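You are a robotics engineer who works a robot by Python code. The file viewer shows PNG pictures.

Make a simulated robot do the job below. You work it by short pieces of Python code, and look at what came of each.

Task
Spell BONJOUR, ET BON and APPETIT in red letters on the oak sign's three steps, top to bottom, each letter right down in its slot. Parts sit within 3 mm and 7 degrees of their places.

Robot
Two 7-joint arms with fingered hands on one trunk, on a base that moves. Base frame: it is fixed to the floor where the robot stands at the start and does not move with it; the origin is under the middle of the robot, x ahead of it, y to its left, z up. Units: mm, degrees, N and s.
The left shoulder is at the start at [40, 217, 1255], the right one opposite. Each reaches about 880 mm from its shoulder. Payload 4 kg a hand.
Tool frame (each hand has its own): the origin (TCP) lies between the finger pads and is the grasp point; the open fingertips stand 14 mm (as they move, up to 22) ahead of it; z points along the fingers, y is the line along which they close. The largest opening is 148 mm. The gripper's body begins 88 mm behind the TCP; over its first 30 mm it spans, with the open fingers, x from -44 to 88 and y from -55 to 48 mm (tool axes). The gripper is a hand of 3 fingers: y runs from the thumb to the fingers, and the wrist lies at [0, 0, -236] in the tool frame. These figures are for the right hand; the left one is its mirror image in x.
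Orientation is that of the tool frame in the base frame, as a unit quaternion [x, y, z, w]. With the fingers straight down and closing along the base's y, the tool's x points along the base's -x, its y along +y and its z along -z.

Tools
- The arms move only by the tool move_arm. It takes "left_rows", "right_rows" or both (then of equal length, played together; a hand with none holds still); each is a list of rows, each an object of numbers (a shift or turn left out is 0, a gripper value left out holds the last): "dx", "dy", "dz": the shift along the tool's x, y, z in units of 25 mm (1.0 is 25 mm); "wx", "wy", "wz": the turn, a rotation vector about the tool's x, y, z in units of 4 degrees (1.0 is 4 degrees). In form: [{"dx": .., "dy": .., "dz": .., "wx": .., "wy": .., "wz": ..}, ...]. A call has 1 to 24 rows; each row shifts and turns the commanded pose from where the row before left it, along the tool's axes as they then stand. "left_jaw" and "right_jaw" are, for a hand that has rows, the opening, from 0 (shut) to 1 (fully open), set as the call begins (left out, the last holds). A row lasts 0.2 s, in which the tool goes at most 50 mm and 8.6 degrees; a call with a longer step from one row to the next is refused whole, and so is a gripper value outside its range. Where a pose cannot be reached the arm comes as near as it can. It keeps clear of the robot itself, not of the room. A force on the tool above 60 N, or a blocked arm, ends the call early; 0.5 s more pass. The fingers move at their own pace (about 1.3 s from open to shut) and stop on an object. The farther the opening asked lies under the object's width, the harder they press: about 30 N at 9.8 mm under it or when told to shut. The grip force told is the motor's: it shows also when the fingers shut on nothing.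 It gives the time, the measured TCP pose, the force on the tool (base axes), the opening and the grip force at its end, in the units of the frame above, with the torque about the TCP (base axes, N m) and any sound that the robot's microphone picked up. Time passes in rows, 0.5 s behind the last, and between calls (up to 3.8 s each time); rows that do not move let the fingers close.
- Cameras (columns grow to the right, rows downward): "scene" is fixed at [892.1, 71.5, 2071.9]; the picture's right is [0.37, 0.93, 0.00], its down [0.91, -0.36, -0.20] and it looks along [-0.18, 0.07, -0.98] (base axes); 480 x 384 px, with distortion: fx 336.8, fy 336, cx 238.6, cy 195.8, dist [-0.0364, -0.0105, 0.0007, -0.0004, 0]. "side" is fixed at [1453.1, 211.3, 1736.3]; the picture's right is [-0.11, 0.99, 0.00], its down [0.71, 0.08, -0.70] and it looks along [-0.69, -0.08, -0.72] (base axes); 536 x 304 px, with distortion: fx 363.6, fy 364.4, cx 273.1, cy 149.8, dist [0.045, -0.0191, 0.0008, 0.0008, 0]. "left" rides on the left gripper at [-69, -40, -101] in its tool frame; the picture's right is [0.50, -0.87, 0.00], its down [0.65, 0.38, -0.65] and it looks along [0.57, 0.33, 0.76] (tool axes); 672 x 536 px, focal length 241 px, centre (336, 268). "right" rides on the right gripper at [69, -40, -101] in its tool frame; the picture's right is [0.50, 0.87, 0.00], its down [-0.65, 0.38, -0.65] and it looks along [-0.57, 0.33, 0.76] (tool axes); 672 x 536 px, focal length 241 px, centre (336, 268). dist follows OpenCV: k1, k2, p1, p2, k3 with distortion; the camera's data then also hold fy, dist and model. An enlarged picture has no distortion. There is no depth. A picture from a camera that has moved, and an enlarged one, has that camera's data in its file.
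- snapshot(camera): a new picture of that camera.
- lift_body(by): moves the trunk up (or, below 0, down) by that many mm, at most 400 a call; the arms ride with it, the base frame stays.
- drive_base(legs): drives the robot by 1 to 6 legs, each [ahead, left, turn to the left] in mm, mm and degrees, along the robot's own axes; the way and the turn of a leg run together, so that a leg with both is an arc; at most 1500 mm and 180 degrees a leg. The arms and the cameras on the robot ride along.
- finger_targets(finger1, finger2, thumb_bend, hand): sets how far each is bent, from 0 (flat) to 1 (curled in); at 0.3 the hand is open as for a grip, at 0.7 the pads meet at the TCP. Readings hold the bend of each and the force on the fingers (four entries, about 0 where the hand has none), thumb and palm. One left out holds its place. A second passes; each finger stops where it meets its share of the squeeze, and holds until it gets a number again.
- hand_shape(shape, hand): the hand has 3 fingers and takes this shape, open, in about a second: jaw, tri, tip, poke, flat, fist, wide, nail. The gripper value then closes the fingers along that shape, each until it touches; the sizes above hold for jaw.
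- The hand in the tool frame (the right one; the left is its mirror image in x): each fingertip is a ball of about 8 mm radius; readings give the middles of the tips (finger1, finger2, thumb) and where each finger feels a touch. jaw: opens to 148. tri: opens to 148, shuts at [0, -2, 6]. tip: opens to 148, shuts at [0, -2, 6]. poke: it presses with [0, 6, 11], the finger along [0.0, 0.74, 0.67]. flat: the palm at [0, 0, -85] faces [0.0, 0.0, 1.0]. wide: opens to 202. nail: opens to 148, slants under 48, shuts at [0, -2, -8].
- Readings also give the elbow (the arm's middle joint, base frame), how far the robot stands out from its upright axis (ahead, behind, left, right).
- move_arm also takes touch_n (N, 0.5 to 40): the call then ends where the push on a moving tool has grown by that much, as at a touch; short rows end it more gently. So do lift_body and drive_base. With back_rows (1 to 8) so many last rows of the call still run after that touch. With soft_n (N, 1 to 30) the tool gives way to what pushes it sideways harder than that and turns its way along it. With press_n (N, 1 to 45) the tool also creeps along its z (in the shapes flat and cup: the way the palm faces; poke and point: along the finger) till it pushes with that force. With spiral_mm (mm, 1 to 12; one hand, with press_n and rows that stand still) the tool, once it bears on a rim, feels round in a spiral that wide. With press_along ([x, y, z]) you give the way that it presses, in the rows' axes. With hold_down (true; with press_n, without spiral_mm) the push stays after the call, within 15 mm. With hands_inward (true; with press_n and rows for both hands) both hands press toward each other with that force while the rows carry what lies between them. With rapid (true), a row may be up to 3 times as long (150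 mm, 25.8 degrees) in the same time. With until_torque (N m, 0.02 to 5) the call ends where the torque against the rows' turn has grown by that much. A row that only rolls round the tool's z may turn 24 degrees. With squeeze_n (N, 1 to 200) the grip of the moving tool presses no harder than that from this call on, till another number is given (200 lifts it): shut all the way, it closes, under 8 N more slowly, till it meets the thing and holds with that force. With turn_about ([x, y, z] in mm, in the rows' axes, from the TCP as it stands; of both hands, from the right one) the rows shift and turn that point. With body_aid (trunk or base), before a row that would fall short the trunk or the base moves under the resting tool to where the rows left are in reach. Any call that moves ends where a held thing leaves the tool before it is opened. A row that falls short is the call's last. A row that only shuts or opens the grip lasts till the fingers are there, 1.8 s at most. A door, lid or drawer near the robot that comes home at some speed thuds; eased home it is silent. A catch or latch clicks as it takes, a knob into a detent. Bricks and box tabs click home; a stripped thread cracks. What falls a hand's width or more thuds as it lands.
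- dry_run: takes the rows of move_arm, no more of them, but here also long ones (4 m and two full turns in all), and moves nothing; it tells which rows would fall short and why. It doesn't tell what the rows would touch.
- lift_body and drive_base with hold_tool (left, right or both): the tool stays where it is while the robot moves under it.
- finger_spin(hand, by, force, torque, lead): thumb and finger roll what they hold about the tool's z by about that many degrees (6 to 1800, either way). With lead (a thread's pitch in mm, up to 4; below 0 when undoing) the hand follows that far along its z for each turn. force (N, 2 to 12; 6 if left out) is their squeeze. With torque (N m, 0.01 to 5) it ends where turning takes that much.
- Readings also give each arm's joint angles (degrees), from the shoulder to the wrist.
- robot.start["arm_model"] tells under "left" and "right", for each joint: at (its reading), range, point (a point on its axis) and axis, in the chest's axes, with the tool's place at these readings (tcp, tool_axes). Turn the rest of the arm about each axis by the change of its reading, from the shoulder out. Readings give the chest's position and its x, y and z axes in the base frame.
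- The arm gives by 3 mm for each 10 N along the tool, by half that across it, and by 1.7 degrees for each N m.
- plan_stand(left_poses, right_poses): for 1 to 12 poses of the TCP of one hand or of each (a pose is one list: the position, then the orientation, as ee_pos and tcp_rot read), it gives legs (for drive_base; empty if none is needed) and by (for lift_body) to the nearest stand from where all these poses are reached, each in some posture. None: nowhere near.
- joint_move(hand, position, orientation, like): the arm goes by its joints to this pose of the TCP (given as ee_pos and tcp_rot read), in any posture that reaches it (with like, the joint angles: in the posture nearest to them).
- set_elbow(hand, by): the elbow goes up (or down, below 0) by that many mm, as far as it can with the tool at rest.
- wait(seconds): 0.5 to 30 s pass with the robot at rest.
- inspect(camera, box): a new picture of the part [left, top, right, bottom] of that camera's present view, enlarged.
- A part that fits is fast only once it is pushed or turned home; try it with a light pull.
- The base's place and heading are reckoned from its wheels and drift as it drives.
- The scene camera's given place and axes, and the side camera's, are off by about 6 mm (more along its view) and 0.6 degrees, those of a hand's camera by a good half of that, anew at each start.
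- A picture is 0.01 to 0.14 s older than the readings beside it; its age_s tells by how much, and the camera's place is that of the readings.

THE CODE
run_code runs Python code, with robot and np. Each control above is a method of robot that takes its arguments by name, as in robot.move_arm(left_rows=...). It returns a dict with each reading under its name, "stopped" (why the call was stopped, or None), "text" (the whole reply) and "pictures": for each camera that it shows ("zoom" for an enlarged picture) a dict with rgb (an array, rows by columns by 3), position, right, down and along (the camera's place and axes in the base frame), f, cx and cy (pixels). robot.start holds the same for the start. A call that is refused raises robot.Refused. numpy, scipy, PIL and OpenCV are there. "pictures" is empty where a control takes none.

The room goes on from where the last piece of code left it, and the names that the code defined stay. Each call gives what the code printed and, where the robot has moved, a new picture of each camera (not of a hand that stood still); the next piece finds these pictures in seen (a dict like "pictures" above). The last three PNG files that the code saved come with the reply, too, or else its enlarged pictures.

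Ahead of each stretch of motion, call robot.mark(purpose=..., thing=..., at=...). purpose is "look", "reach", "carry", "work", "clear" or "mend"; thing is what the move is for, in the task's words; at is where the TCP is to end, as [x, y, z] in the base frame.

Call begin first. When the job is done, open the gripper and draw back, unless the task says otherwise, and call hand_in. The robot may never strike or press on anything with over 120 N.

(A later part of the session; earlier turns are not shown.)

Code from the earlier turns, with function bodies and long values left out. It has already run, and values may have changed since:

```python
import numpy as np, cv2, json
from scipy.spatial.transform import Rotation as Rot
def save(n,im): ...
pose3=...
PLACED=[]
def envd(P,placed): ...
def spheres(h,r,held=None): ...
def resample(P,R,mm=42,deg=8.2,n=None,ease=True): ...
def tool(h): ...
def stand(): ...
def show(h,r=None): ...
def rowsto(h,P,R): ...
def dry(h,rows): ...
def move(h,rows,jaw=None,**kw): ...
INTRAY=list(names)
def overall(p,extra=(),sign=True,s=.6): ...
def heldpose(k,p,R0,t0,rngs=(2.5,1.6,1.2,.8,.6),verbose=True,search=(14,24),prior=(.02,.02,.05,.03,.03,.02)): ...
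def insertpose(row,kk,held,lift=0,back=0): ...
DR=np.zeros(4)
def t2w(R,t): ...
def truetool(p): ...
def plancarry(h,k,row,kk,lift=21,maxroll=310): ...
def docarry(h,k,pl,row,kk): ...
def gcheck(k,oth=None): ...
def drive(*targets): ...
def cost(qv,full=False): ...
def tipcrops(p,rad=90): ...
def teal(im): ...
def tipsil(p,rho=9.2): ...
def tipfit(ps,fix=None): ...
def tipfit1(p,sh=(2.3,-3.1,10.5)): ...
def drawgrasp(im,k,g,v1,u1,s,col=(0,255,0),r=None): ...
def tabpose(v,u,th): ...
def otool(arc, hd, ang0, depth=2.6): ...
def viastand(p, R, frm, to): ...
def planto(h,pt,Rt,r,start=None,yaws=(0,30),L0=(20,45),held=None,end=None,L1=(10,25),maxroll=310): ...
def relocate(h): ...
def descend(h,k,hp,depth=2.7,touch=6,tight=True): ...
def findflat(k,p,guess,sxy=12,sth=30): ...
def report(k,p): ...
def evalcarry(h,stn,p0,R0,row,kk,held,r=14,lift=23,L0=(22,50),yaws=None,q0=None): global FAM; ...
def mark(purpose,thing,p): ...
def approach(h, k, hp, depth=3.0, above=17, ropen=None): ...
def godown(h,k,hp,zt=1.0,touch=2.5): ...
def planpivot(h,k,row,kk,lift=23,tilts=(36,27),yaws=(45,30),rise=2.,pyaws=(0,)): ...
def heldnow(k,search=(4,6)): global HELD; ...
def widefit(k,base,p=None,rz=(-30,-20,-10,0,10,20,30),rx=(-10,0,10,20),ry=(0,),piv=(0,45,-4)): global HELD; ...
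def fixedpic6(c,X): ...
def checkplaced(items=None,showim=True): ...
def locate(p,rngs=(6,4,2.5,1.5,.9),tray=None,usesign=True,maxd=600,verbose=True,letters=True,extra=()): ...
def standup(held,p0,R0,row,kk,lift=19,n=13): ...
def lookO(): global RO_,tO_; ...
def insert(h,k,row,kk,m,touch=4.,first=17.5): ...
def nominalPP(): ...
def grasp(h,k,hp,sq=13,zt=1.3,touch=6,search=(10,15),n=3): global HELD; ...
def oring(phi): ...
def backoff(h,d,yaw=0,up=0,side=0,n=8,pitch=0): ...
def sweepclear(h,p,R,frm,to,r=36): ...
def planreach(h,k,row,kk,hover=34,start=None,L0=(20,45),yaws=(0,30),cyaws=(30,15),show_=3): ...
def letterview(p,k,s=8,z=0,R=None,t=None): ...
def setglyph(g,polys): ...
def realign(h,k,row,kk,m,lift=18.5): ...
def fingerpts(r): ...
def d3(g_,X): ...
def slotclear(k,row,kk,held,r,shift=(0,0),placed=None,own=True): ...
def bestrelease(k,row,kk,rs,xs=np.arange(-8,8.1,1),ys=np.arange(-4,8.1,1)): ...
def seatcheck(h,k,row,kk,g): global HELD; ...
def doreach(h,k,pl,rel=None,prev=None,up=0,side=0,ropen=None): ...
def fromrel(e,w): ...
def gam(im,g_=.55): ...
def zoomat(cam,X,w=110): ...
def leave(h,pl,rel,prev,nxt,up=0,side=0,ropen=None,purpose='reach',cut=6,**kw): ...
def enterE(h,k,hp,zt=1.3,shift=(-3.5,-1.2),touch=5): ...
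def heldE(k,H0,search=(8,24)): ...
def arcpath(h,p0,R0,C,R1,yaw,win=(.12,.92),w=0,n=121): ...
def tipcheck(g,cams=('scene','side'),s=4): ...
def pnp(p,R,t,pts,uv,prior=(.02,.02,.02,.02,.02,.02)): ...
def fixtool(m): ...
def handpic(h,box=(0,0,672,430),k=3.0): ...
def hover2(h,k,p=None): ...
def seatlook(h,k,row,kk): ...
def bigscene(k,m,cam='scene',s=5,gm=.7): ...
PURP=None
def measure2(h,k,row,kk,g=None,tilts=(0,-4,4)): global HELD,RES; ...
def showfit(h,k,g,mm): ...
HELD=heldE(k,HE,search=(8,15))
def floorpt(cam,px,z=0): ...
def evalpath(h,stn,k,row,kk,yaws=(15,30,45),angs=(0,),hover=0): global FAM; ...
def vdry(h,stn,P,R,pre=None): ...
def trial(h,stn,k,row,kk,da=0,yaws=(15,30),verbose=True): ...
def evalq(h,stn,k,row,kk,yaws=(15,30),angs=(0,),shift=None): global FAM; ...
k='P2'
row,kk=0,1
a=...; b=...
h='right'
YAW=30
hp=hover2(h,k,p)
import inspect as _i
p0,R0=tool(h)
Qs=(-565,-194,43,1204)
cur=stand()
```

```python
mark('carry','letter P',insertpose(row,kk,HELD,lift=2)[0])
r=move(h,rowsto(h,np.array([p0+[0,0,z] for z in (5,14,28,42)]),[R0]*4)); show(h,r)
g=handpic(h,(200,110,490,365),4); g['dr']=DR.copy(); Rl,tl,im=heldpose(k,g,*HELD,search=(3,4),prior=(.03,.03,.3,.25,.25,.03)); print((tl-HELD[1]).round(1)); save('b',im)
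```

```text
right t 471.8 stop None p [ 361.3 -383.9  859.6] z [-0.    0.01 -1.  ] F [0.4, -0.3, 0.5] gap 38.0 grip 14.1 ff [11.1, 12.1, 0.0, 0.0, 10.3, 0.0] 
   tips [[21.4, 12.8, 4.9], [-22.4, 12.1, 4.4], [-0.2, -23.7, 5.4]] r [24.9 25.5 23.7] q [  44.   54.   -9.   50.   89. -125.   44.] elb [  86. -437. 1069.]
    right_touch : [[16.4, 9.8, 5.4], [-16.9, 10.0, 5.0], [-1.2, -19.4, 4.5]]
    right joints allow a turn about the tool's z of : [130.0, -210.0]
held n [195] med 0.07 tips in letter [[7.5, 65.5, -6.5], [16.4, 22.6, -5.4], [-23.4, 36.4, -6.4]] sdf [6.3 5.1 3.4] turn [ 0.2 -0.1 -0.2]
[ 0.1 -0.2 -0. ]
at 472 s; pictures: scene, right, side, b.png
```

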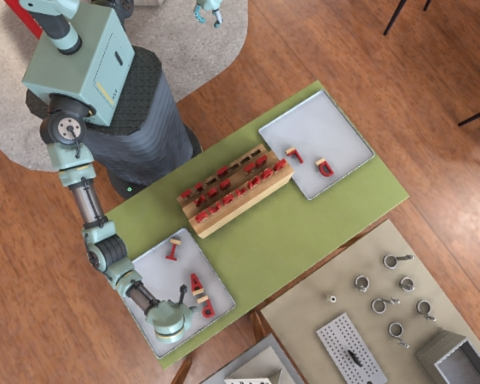

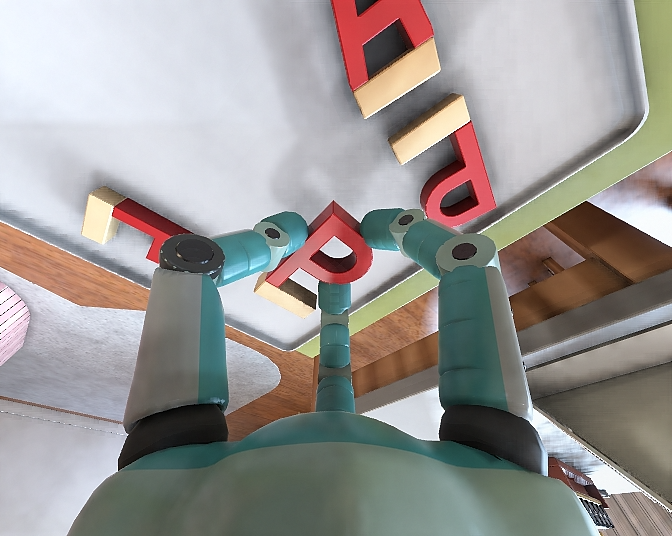

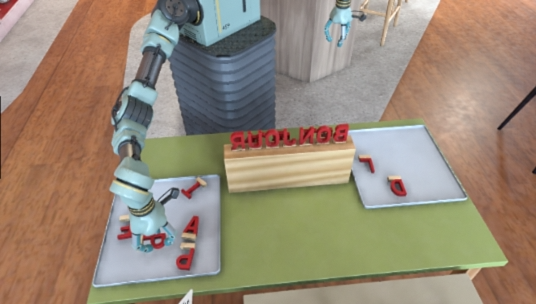

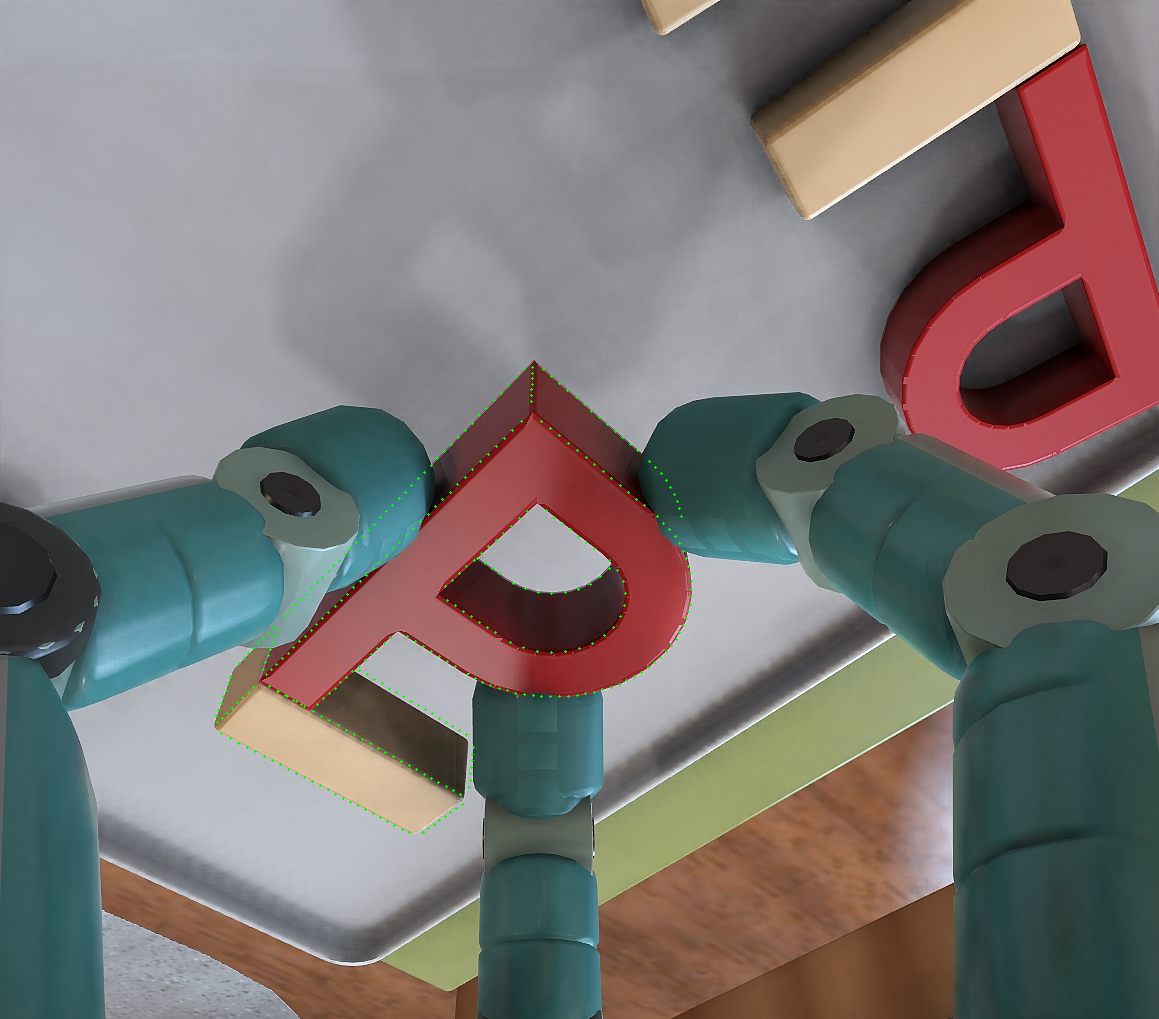

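```python
HELD=(Rl,tl); INTRAY.remove('P2')
mark('carry','letter P',insertpose(row,kk,HELD,lift=2)[0]); r=drive(Qs[:3]); p=relocate(h); show(h); print(stand())
g=handpic(h,(200,110,490,365),4); g['dr']=DR.copy(); Rl,tl,im=heldpose(k,g,*HELD,search=(3,4),prior=(.03,.03,.3,.25,.25,.03)); print((tl-HELD[1]).round(1)); save('a',overall(p,s=.5))
```

```text
legs [[-105.0, 107.0, 1.0]] -> [-558.8 -195.    43.1 1204.7] None
coarse (np.float64(4.996023376771526), 0, array([-2.,  0.,  0.]), np.float64(1.8615749564120905)) 166
drift [ 4.97  3.73  0.   -0.49] nz [-0. -0. -0.  0.  0. -0.]
locate [ 0.89 -0.46  0.02 -0.01 -0.2  -0.12] med 0.125 [('A', 86), ('F', 238), ('T1', 119)] 0
drift [ 5.05  4.85  0.   -0.53] nz [ 0.42 -0.22  0.23 -0.01 -0.18 -0.15]
right t 474.0 stop None p [ 218.5 -364.8  858.9] z [-0.    0.01 -1.  ] F [0.5, 0.6, 0.4] gap 38.0 grip 14.0 ff [11.1, 12.2, 0.1, 0.1, 10.1, 0.1] 
   tips [[21.4, 12.8, 4.9], [-22.4, 12.1, 4.4], [-0.2, -23.7, 5.4]] r [24.9 25.5 23.7] q [  45.   54.  -10.   49.   88. -125.   44.] elb [ -57. -425. 1068.]
(np.float64(-556.6915186299142), np.float64(-194.34946314117877), np.float64(43.043406104308545), np.float64(1204.6999999999998))
held n [193] med 0.08 tips in letter [[7.4, 65.5, -6.5], [16.4, 22.6, -5.4], [-23.4, 36.4, -6.4]] sdf [6.3 5.1 3.4] turn [ 0.1  0.1 -0. ]
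[-0. -0.  0.]
at 474 s; pictures: scene, right, left, side, a.png
```

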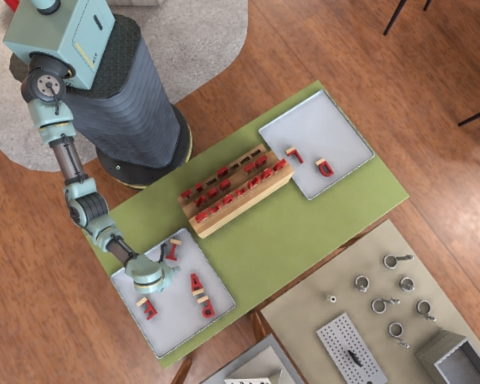

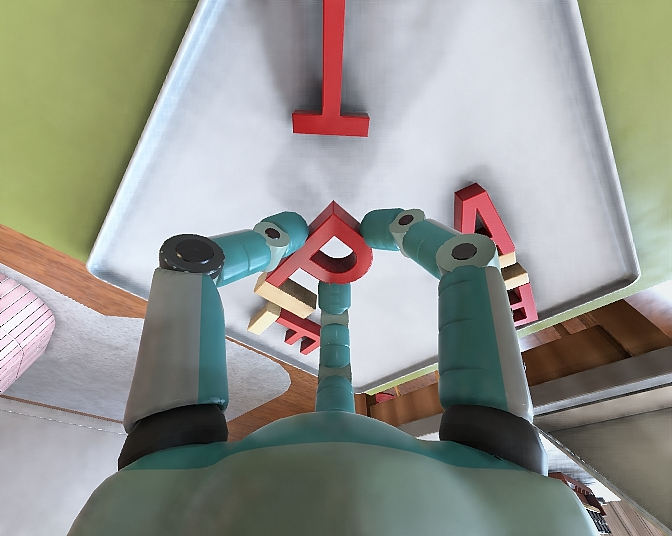

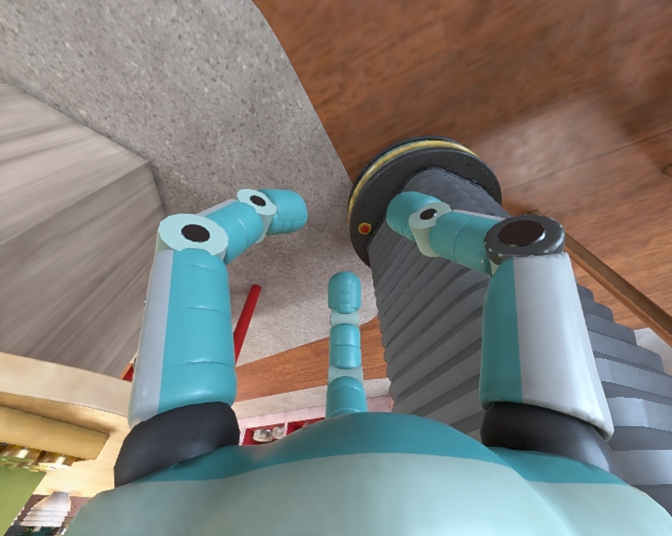

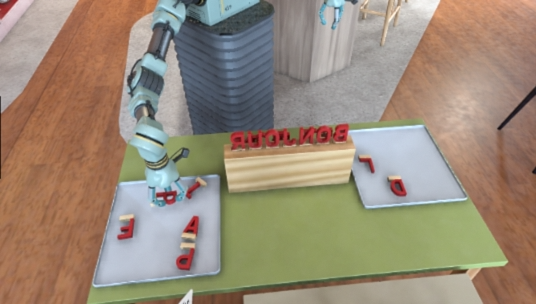

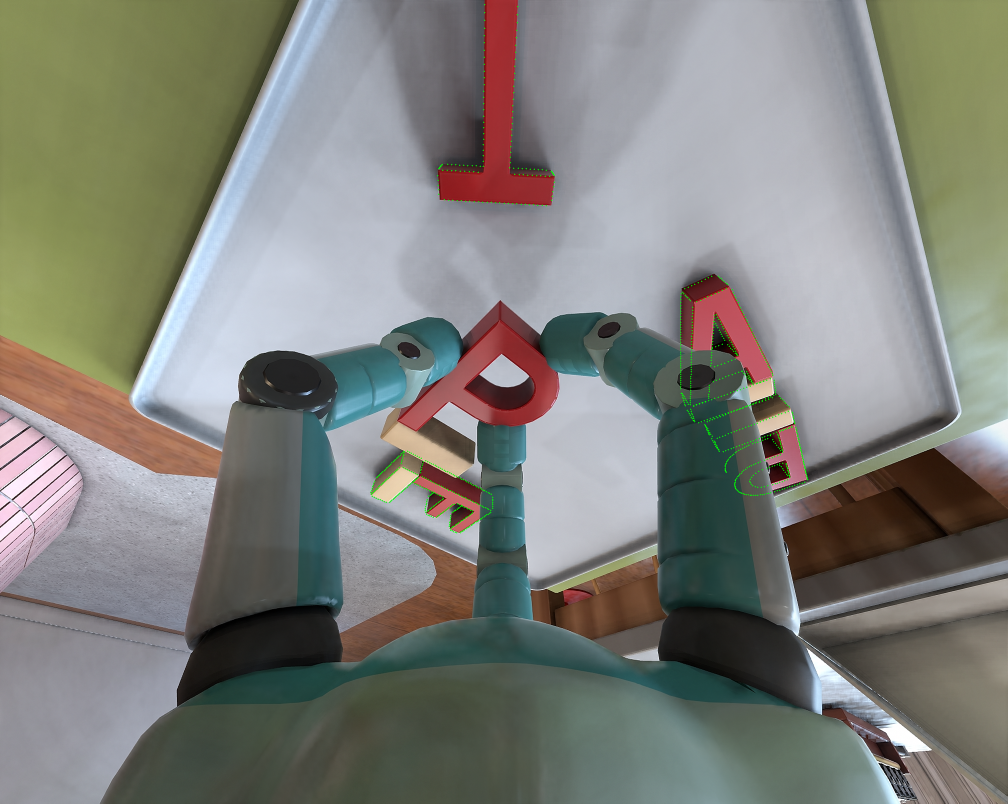

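```python
HELD=(Rl,tl); YAW=30; pl=plancarry(h,k,row,kk,lift=24)
print(pl is not None and len(resample(pl['P'],pl['R'])[0]))
bestrelease(k,row,kk,(28,29,30.5))
```

```text
carry roll -267 len 594 m 15 jump 15 viol 2 [  40.   16.  -73.   86.    6. -136. -138.] dry: None
40
28 (np.float64(-1.0), np.float64(-1.0)) {'own': [-0.2, -0.6, 0.3], 'E2': [16.7, -0.9, 40.8], 'step': [61.2, 0.3, 22.9]}
29 (np.float64(-2.0), np.float64(-1.0)) {'own': [0.6, -0.3, 2.3], 'E2': [17.7, -0.5, 40.8], 'step': [62.2, -0.3, 22.8]}
30.5 (np.float64(-3.0), np.float64(0.0)) {'own': [3.0, -0.2, 4.8], 'E2': [19.2, -0.3, 40.8], 'step': [64.6, -0.0, 23.5]}
at 474 s; pictures: scene, side
```

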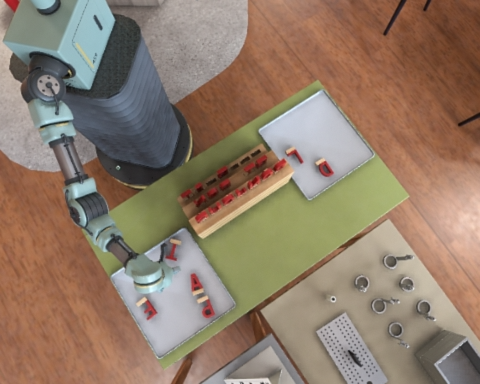

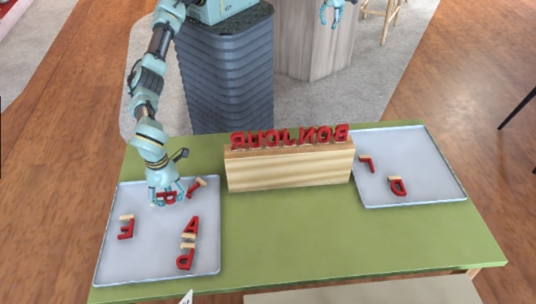

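```python
for r_ in (25,26.5,28):
    print(r_,{a:b.round(1).tolist() for a,b in slotclear(k,row,kk,HELD,r_).items()})
F,Rr=fingerpts(25.3); X=(F-HELD[1])@HELD[0]
print(np.c_[X[1],Rr if np.ndim(Rr)==1 else Rr[1],d3('E',X[1]+[-51,0,0])].round(1))
```

```text
25 {'own': [-1.9, -3.7, -3.6], 'E2': [15.9, -0.4, 40.8], 'step': [59.4, 2.8, 24.4]}
26.5 {'own': [-0.4, -2.2, -2.1], 'E2': [16.0, -1.1, 40.8], 'step': [60.8, 2.0, 24.2]}
28 {'own': [1.1, -0.7, -0.7], 'E2': [16.2, -1.7, 40.8], 'step': [62.2, 1.2, 23.9]}
[[16.8 23.2 -7.   8.3 14.2]
 [19.  21.  -3.1  8.7 12. ]
 [21.2 18.7  0.7  9.   9.8]
 [23.3 16.4  4.6  9.4  8.9]
 [25.5 14.1  8.4  9.8 10.1]
 [28.5 11.  16.  10.5 16.2]
 [31.5  8.  23.5 10.5 23.5]
 [34.5  4.9 31.1 10.5 31.1]
 [37.5  1.8 38.6 10.5 38.6]]
at 474 s; pictures: none, as the robot has not moved
```

```python
r=docarry(h,k,pl,row,kk); g,m=measure2(h,k,row,kk)
```

```text
rows 40 err [-1.9  0.5  0.4] [ 0.09 -0.06 -0.25]
right t 483.6 stop None p [ 13.5  51.8 897. ] z [ 1.   -0.   -0.01] F [0.2, 0.5, -0.3] gap 37.6 grip 14.5 ff [10.5, 13.5, 0.0, 0.1, 10.2, 0.0] 
   tips [[21.4, 12.8, 4.9], [-22.4, 12.1, 4.4], [-0.2, -23.7, 5.4]] r [24.9 25.5 23.7] q [  45.   18.  -81.   88.   21. -147. -125.] elb [-139. -211.  958.]
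    right_touch : [[16.8, 9.5, 5.3], [-19.1, 9.7, 4.9], [-1.1, -18.8, 5.1]]
    right joints allow a turn about the tool's z of : [240.0, -70.0]
locate [ 2.55  2.33 -0.66  0.1   0.05  0.07] med 0.098 [('L', 26), ('N2', 117), ('J', 81), ('O3', 126), ('R', 75), ('U', 92), ('O1', 131), ('B1', 54), ('T2', 163), ('E1', 221), ('I', 19), ('E2', 47)] 520
as held [array([-3.3, -2.4, 24.5]), array([ 0.1, -0.1, -0.1])]
  fit [array([-4.6, -2.8, 24.4]), array([0.1, 1.8, 0. ])] [191, 88, 62] 0.11
  fit [array([-4.6, -2.8, 24.4]), array([0.1, 1.9, 0. ])] [192, 86, 62] 0.11
  fit [array([-4.6, -2.8, 24.4]), array([0.1, 1.9, 0. ])] [192, 87, 59] 0.12
best  [array([-4.6, -2.8, 24.4]), array([0.1, 1.9, 0. ])]
at 484 s; pictures: scene, right, side, a.png, b.png
```

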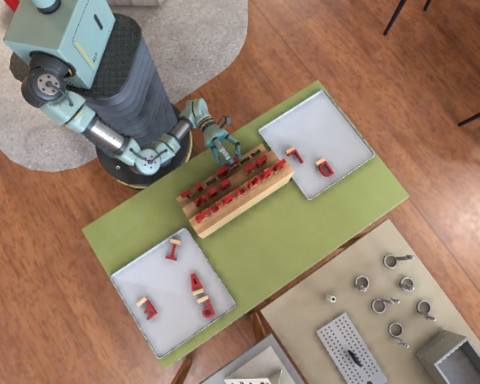

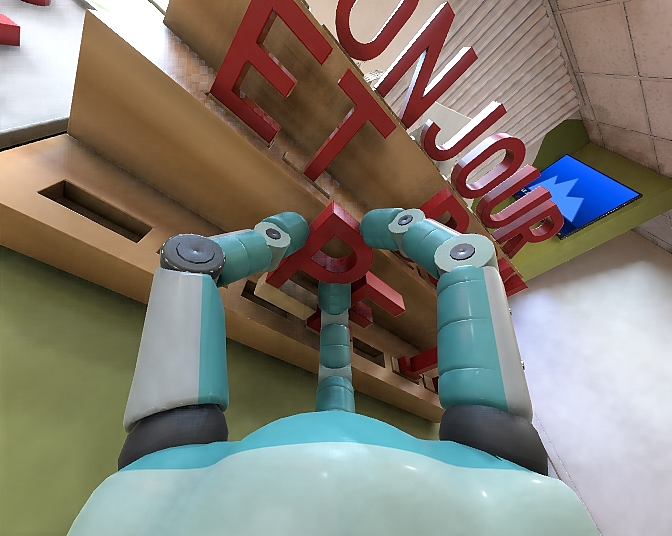

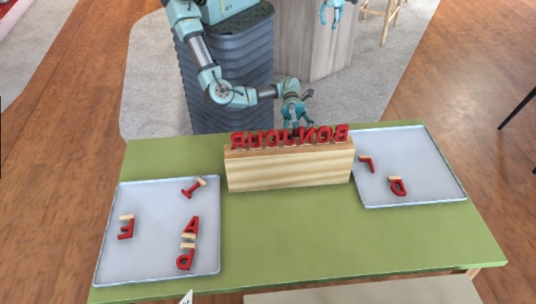

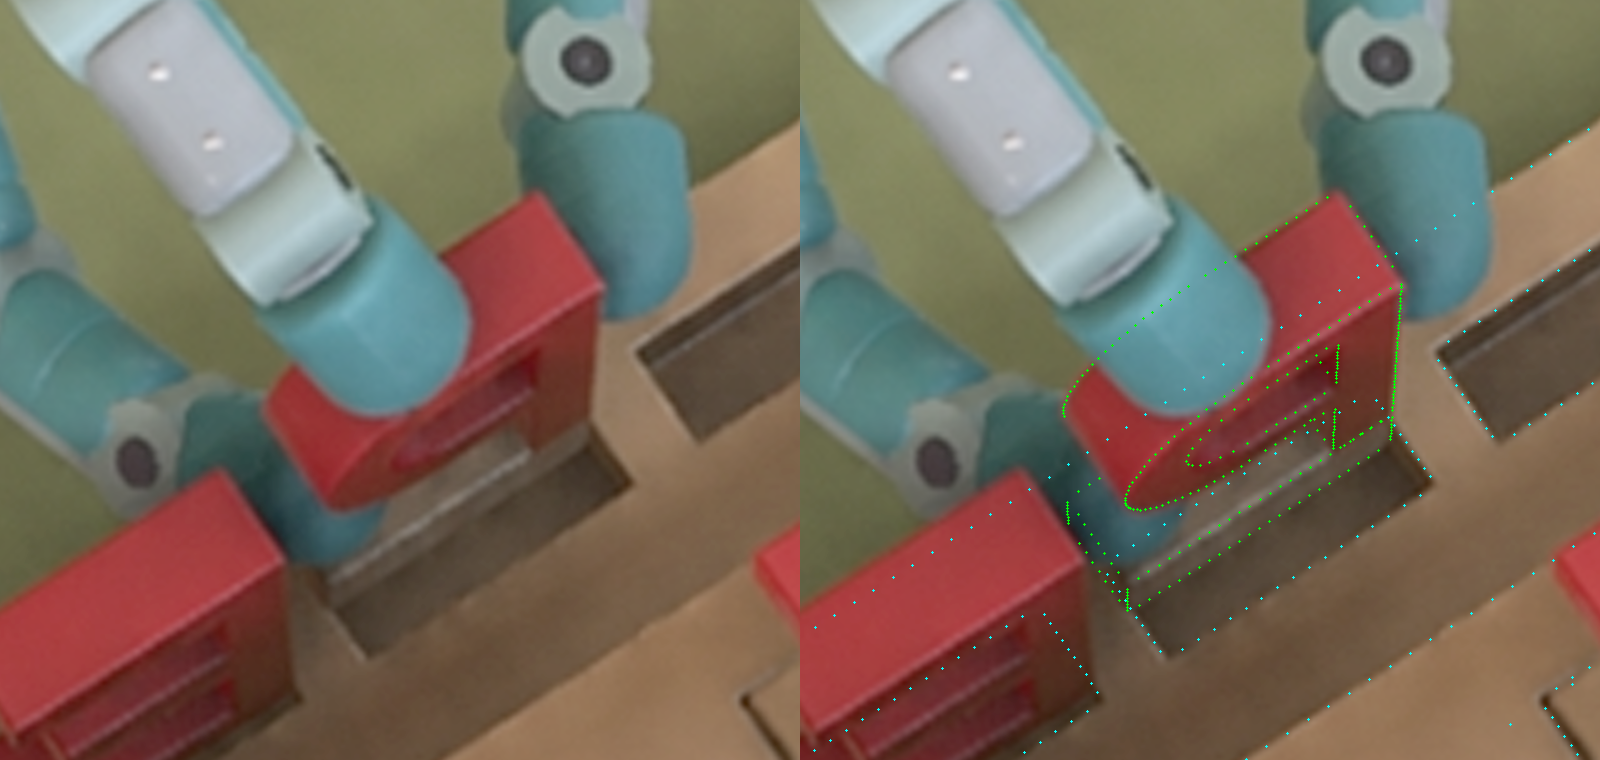

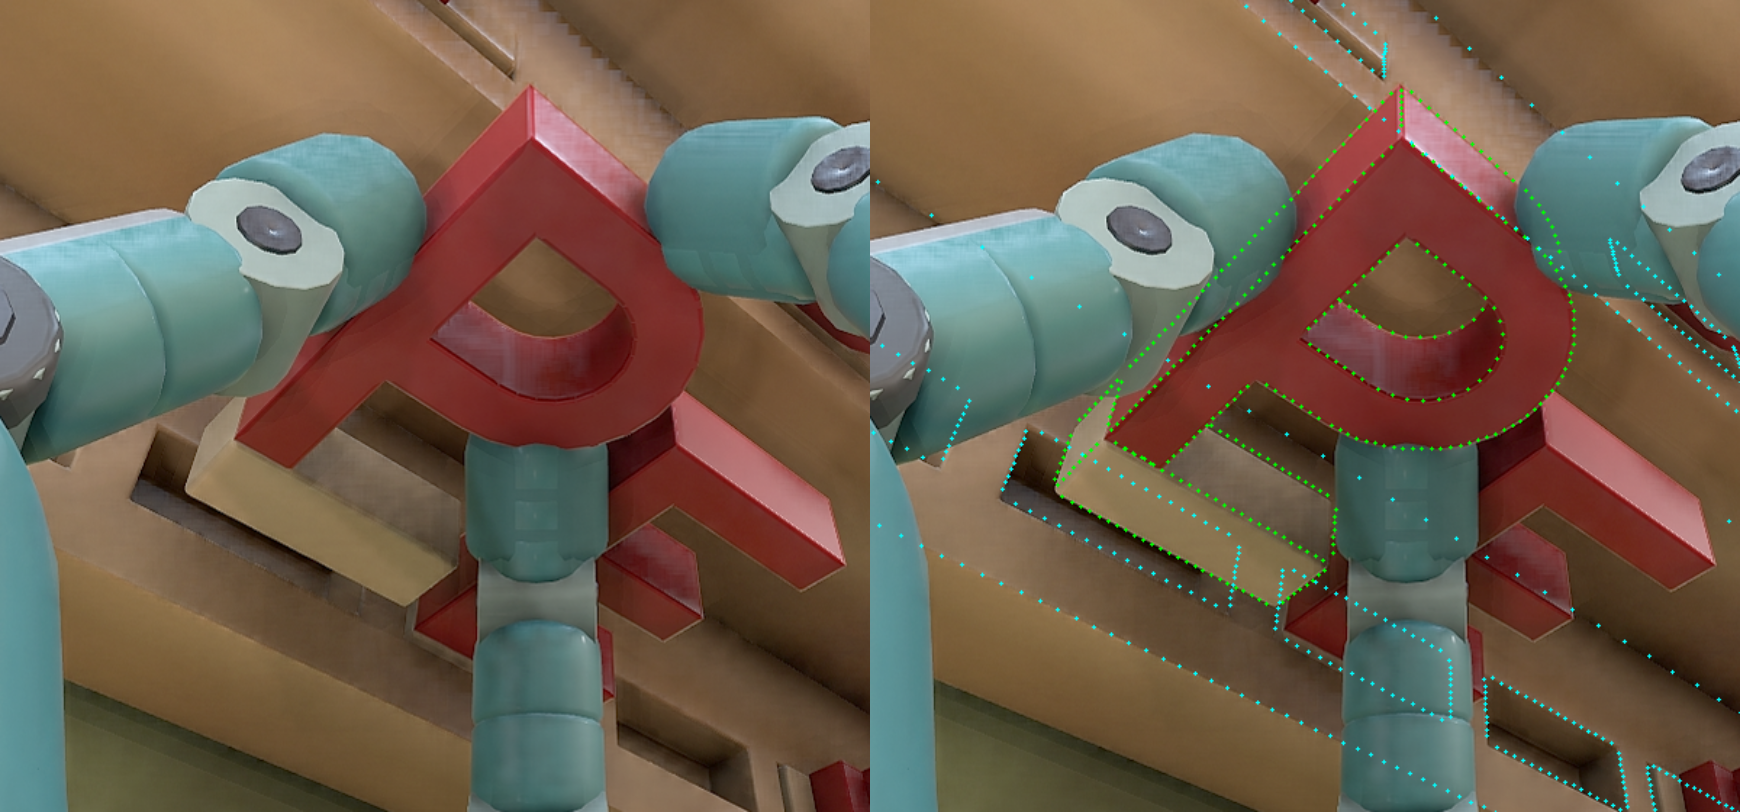

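```python
r=insert(h,k,row,kk,m); g,m=seatlook(h,k,row,kk)
```

```text
right t 487.4 stop stopped in row 16 (right hand): the force on the tool changed by as much as was asked; the commanded pose now lies on the row's line, as far along as the tool got p [ 16.6  53.3 875.1] z [1.   0.   0.02] F [0.2, -0.4, 0.9] gap 37.7 grip 13.0 ff [11.9, 13.6, 0.0, 0.0, 10.3, 0.0] 
   tips [[21.4, 12.8, 4.9], [-22.4, 12.1, 4.4], [-0.2, -23.7, 5.4]] r [24.9 25.5 23.7] q [  45.   16.  -84.   82.   18. -143. -123.] elb [-145. -207.  956.]
    right_touch : [[15.8, 11.7, 5.6], [-18.5, 11.1, 4.8], [-1.1, -18.8, 5.5]]
    right joints allow a turn about the tool's z of : [250.0, -80.0]
    stopped in row 16 (right hand) : the force on the tool changed by as much as was asked; the commanded pose now lies on the row's line, as far along as the tool got
left to seat [ 0.3 -1.3  0.6]
locate [ 2.87  2.44 -0.98  0.07  0.05  0.1 ] med 0.103 [('N2', 83), ('J', 68), ('O3', 44), ('R', 83), ('U', 108), ('O1', 112), ('B1', 48), ('N1', 36), ('T2', 100), ('E1', 156), ('E2', 100)] 327
seat [-0.3 -0.2  2.2] [0.2 0.4 0.3] [143, 53, 18] 0.09 tcp in letter [-0.6 41.8 -0.9]
at 487 s; pictures: scene, right, side, a.png, b.png
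```

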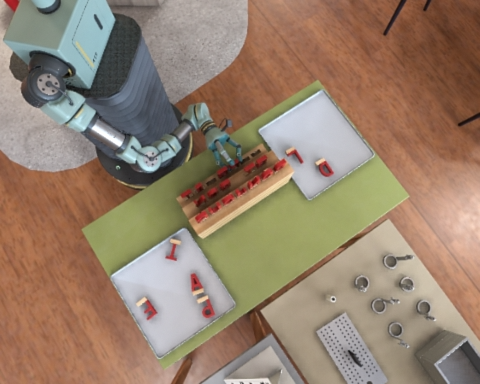

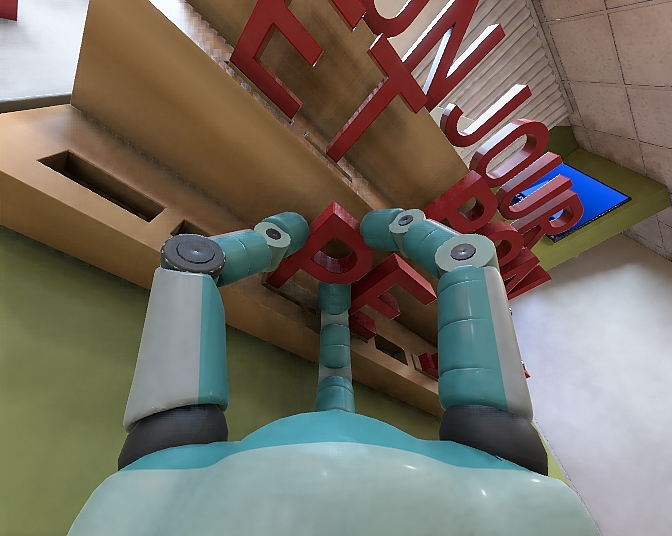

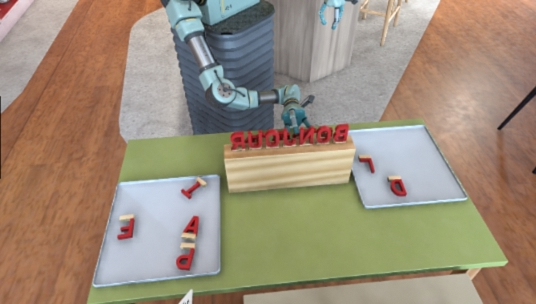

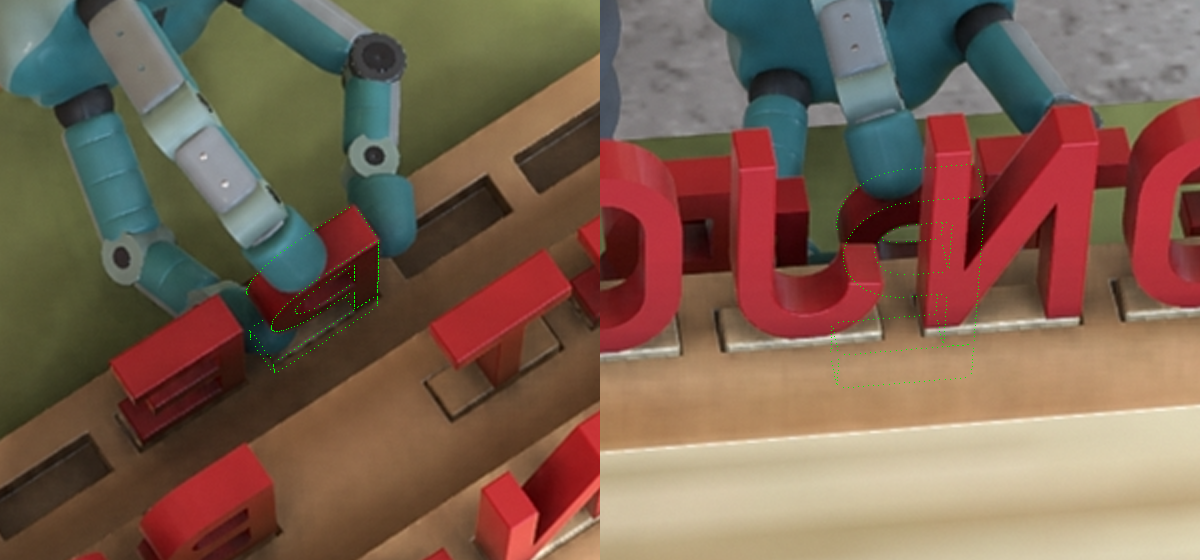

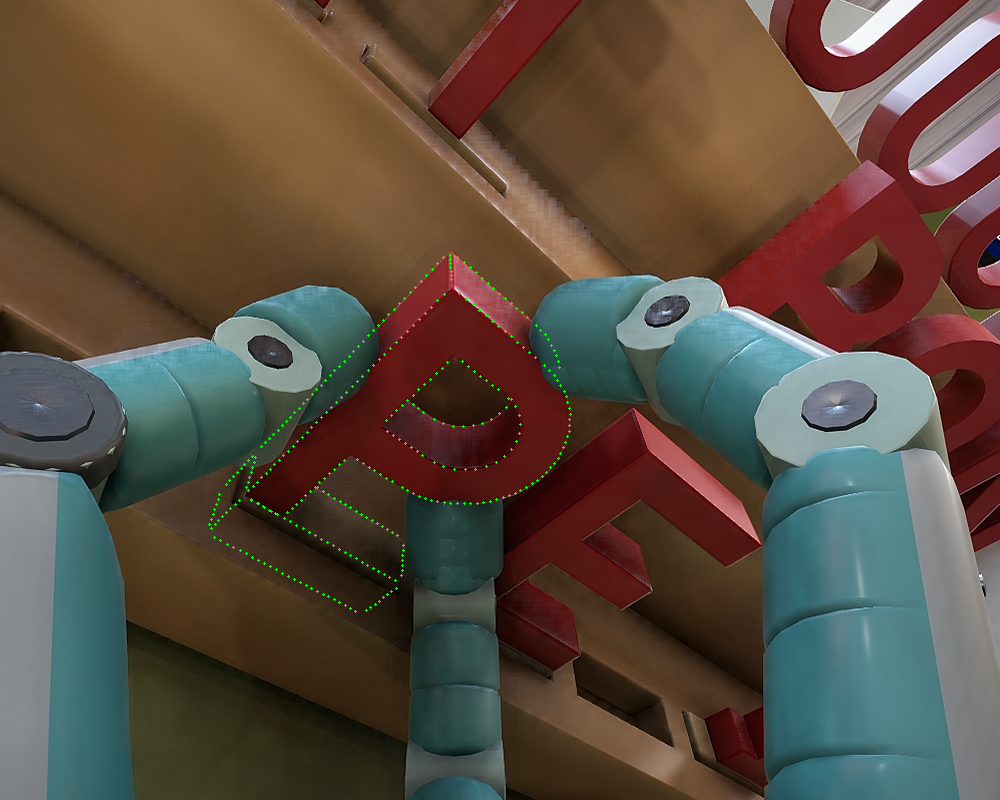

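```python
tp,tR=truetool(g); mt=t2w(*m); 
print(np.round(HELD[1],1), (tR.T@(m[1]-tp)).round(1))
HELD=(tR.T@m[0],tR.T@(m[1]-tp)); bestrelease(k,row,kk,(28,29,30))
PLACED.append(('P2',0,1)); nominalPP()
o=planreach(h,'T1',0,-1,yaws=(0,20),cyaws=(30,15),show_=4); gcheck('T1')
```

```text
[-40.8  -8.9  -2. ] [-40.8  -8.9  -2. ]
28 (np.float64(-1.0), np.float64(-1.0)) {'own': [-0.1, -0.9, 0.6], 'E2': [17.2, -1.1, 40.8], 'step': [61.4, -0.5, 21.8]}
29 (np.float64(-2.0), np.float64(-1.0)) {'own': [0.8, -0.6, 2.5], 'E2': [18.2, -0.8, 40.8], 'step': [62.4, -1.0, 21.7]}
30 (np.float64(-3.0), np.float64(0.0)) {'own': [2.6, -1.0, 4.5], 'E2': [19.7, -0.4, 40.8], 'step': [64.4, -0.6, 22.5]}
cost 7688 | reach yaw 20 roll 150 m 16 j 19 viol 7 n 27 [  37.   60.  -20.   68.  102. -122.  -57.] | carry yaw 30 roll -47 m 18 j 19 [  23.   26.  -57.  106.  -13. -127.  -51.] 
    dry None | all None
cam 60 ok
T1 open tips [[0.0, 72.3], [18.2, 40.8], [-18.2, 40.8]] own [4.3 2.2 2.2] tray [41.9 29.7 42. ] contacts [[0.0, 66.0, 15.0, 0.0], [12.0, 45.0, 14.0, 52.0], [-12.0, 45.0, 14.0, 52.0]]
at 487 s; pictures: scene, side
```

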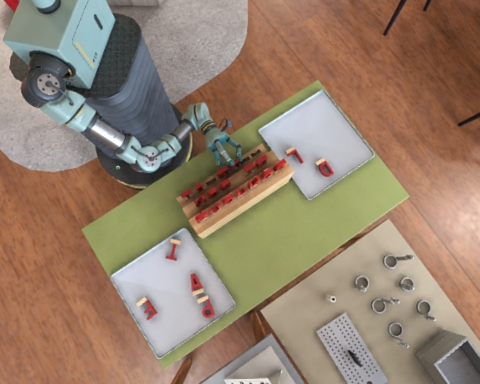

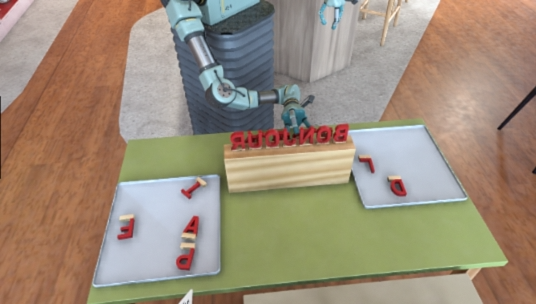

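```python
Pr,Rr=resample(o[0][1]['P'],o[0][1]['R']); p0,R0=tool(h)
print(np.c_[(Pr-p0)[:9],[np.degrees(Rot.from_matrix(R@R0.T).magnitude()) for R in Rr[:9]]].round(1))
print({a:b.round(1).tolist() for a,b in slotclear(k,row,kk,HELD,29.5,(-2.5,-.5)).items()})
SP,SR=spheres(h,29.5); print([round(float((envd(P_+SP@R_.T,PLACED)-SR).min()),1) for P_,R_ in zip(Pr,Rr)])
```

```text
[[ -14.9   -0.2    0.2    0.2]
 [ -34.5   -6.9    5.5    5.9]
 [ -39.2  -16.6   13.2   13.9]
 [ -40.5  -26.9   21.    22. ]
 [ -40.4  -38.3   28.7   30. ]
 [ -39.5  -50.9   36.4   37.9]
 [ -37.9  -65.2   43.9   45.6]
 [ -35.7  -81.7   50.8   53.2]
 [ -32.8 -100.6   57.    60.4]]
{'own': [1.7, -0.8, 3.5], 'E2': [18.9, -0.6, 40.8], 'step': [63.4, -0.8, 22.1]}
[-8.6, 12.3, 19.0, 21.9, 24.5, 27.7, 30.9, 34.9, 37.8, 36.0, 36.7, 36.6, 35.6, 29.0, 18.3, 24.4, 29.2, 26.4, 25.0, 32.5, 41.7, 37.9, 40.0, 49.8, 44.6, 29.9, 15.9]
at 487 s; pictures: none, as the robot has not moved
```

```python
o=planreach(h,'T1',0,-1,yaws=(20,),cyaws=(30,),show_=3,L0=(38,60)); Pr,Rr=resample(o[0][1]['P'],o[0][1]['R'])
print(np.c_[(Pr-p0)[:5],[np.degrees(Rot.from_matrix(R@R0.T).magnitude()) for R in Rr[:5]]].round(1),len(Pr))
print([round(float((envd(P_+SP@R_.T,PLACED)-SR).min()),1) for P_,R_ in zip(Pr,Rr)])
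```

```text
cost 8005 | reach yaw 20 roll 150 m 14 j 19 viol 4 n 27 [  37.   60.  -20.   68.  102. -122.  -57.] | carry yaw 30 roll -47 m 18 j 19 [  23.   26.  -57.  106.  -13. -127.  -51.] 
    dry None | all None
cam 60 ok
[[-15.8  -0.    0.    0. ]
 [-45.   -3.2   2.2   2.8]
 [-52.1 -12.6   8.8  11. ]
 [-52.6 -22.5  15.4  19.1]
 [-51.5 -33.2  22.2  27.3]] 27
[-7.7, 20.6, 29.5, 29.2, 28.4, 27.7, 27.7, 31.4, 35.7, 30.8, 31.8, 32.9, 33.1, 32.7, 21.5, 20.1, 27.4, 28.4, 24.3, 30.5, 39.7, 37.6, 38.8, 49.0, 45.3, 30.1, 15.9]
at 487 s; pictures: scene, side
```

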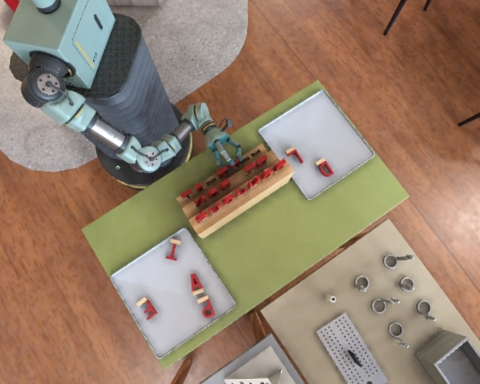

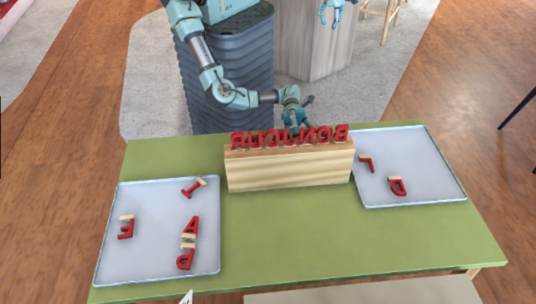

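```python
YAW=o[0][2]; k='T1'; row,kk=0,-1
r=doreach(h,k,o[0][1],rel=29.5,prev='P',up=-.5,side=2.5); checkplaced(); nominalPP(); hp=hover2(h,k)
```

```text
right t 496.6 stop None p [ 175.8 -327.7  853.6] z [ 0. -0. -1.] F [0.3, 0.1, 0.3] gap 25.6 grip 0.1 ff [0.0, 0.0, 0.0, 0.0, 0.0, 0.1] 
   tips [[18.1, 9.2, 6.3], [-17.5, 11.0, 5.8], [-0.3, -20.3, 7.4]] r [20.3 20.7 20.3] q [  39.   63.  -28.   68.  104. -116.  -58.] elb [ -67. -470. 1082.]
    right joints allow a turn about the tool's z of : [230.0, -110.0]
err [ 3.2 -0.7  0.3]
placed P2 [0.3 1.7 2. ] [ 1.  -0.6 -0.3] [70] 0.06
locate [ 3.3  -2.33 -0.77  0.    0.    0.  ] med 0.212 [('P1', 155), ('T1', 93), ('T3', 60), ('I', 20)] 76
letter refit [95] [ 0.5 -0.   0. ] 0.08
true-read [-4.97 -1.9  -2.28] [ 0.03  0.11 -0.18]
T1 at [ 137.6 -289.5  816.8] heading -47.3 tips in letter [[20.8, 42.7, 28.2], [-14.8, 41.1, 28.7], [2.6, 72.3, 27.1]] tcp [ 2.8 52.  34.5]
at 497 s; pictures: scene, right, side, c.png, a.png
```

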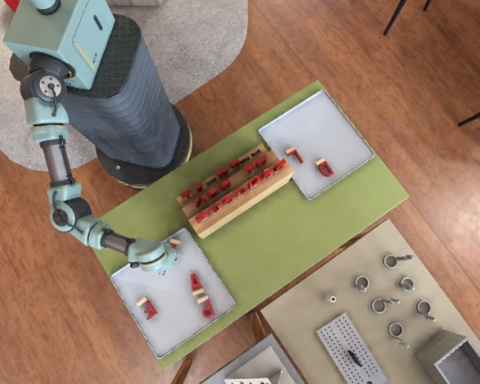

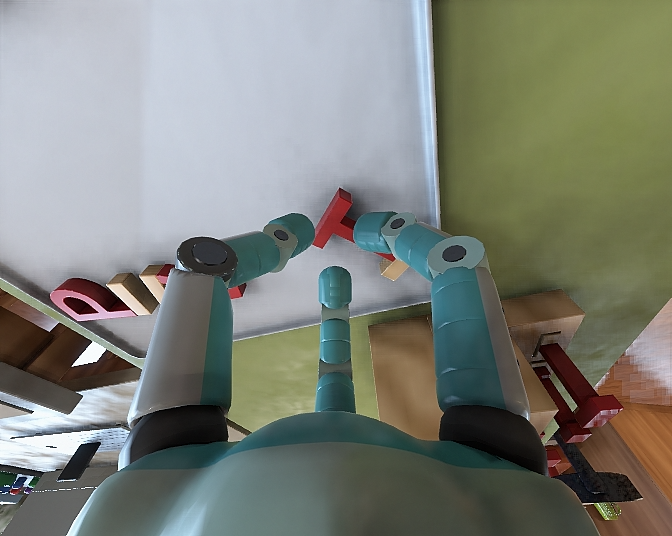

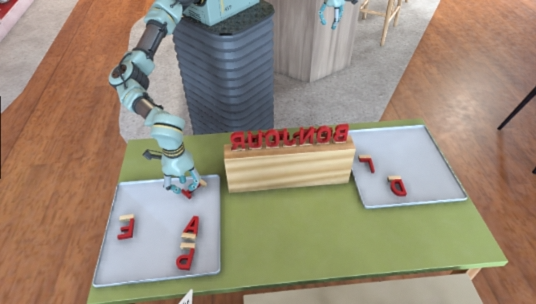

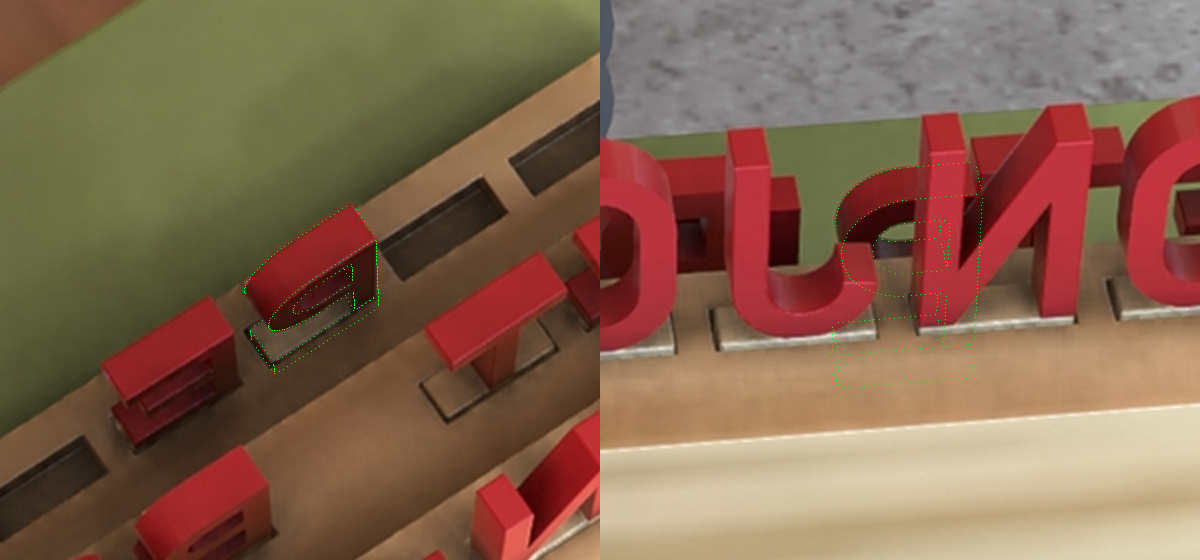

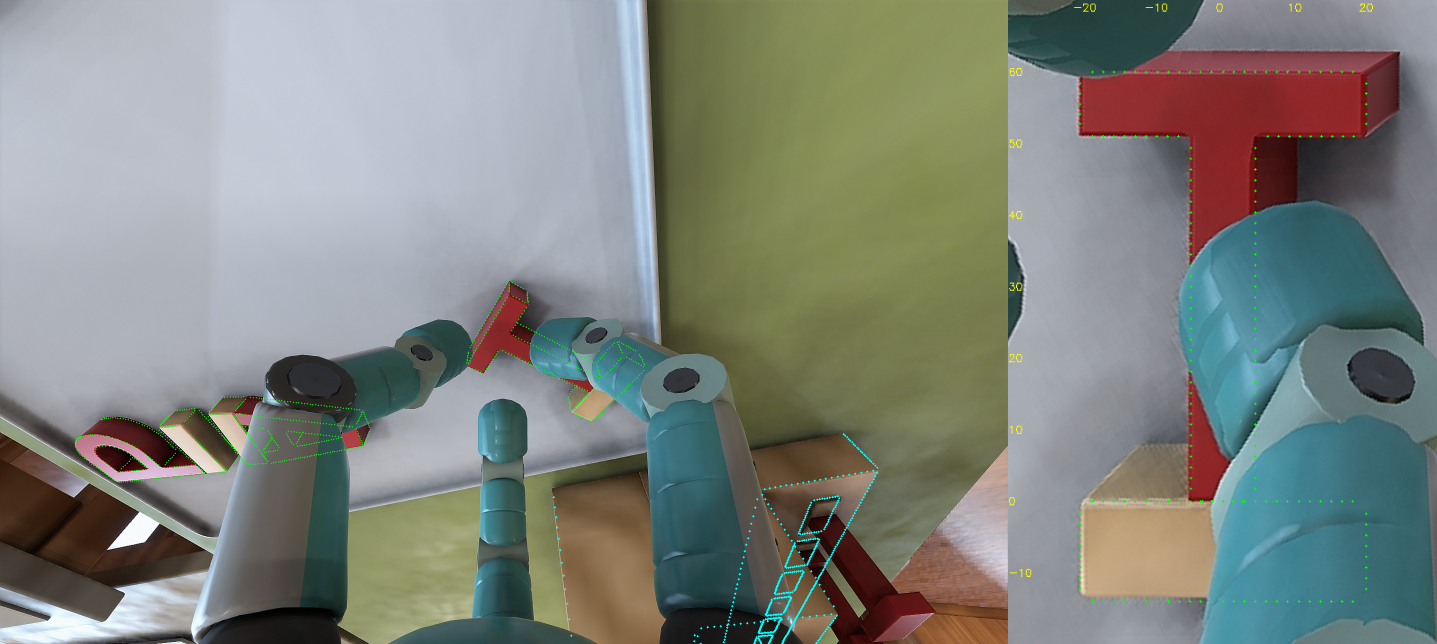

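```python
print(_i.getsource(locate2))
import copy
p2=dict(hp); p2['nz']=hp['nz'].copy(); locate(p2,(2.5,1.5,1,.8)); report(k,p2); tp,tR=truetool(p2); print((tp-tool(h)[0]).round(2))
a=overall(p2,s=.5); b=letterview(p2,k); b=cv2.resize(b,None,fx=a.shape[0]/b.shape[0],fy=a.shape[0]/b.shape[0]); save('a',np.hstack([a,b[:a.shape[0]]]))
```

```text
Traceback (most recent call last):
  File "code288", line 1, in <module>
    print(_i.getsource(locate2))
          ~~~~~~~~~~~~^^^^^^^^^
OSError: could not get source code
at 497 s; pictures: none, as the robot has not moved
```

```python
p2=dict(hp); p2['nz']=hp['nz'].copy(); locate(p2,(2.5,1.5,1,.8)); report(k,p2); tp,tR=truetool(p2); print((tp-tool(h)[0]).round(2))
a=overall(p2,s=.5); b=letterview(p2,k); b=cv2.resize(b,None,fx=a.shape[0]/b.shape[0],fy=a.shape[0]/b.shape[0]); save('a',np.hstack([a,b[:a.shape[0]]]))
```

```text
locate [ 3.22 -1.1  -1.19  0.39  0.04 -0.05] med 0.146 [('P1', 154), ('T1', 96), ('T3', 59), ('I', 17)] 77
T1 at [ 137.6 -289.5  816.8] heading -47.3 tips in letter [[20.9, 42.8, 28.9], [-14.7, 41.1, 29.1], [2.7, 72.4, 27.8]] tcp [ 2.8 52.  35.1]
[-4.99 -1.94 -1.69]
at 497 s; pictures: a.png
```

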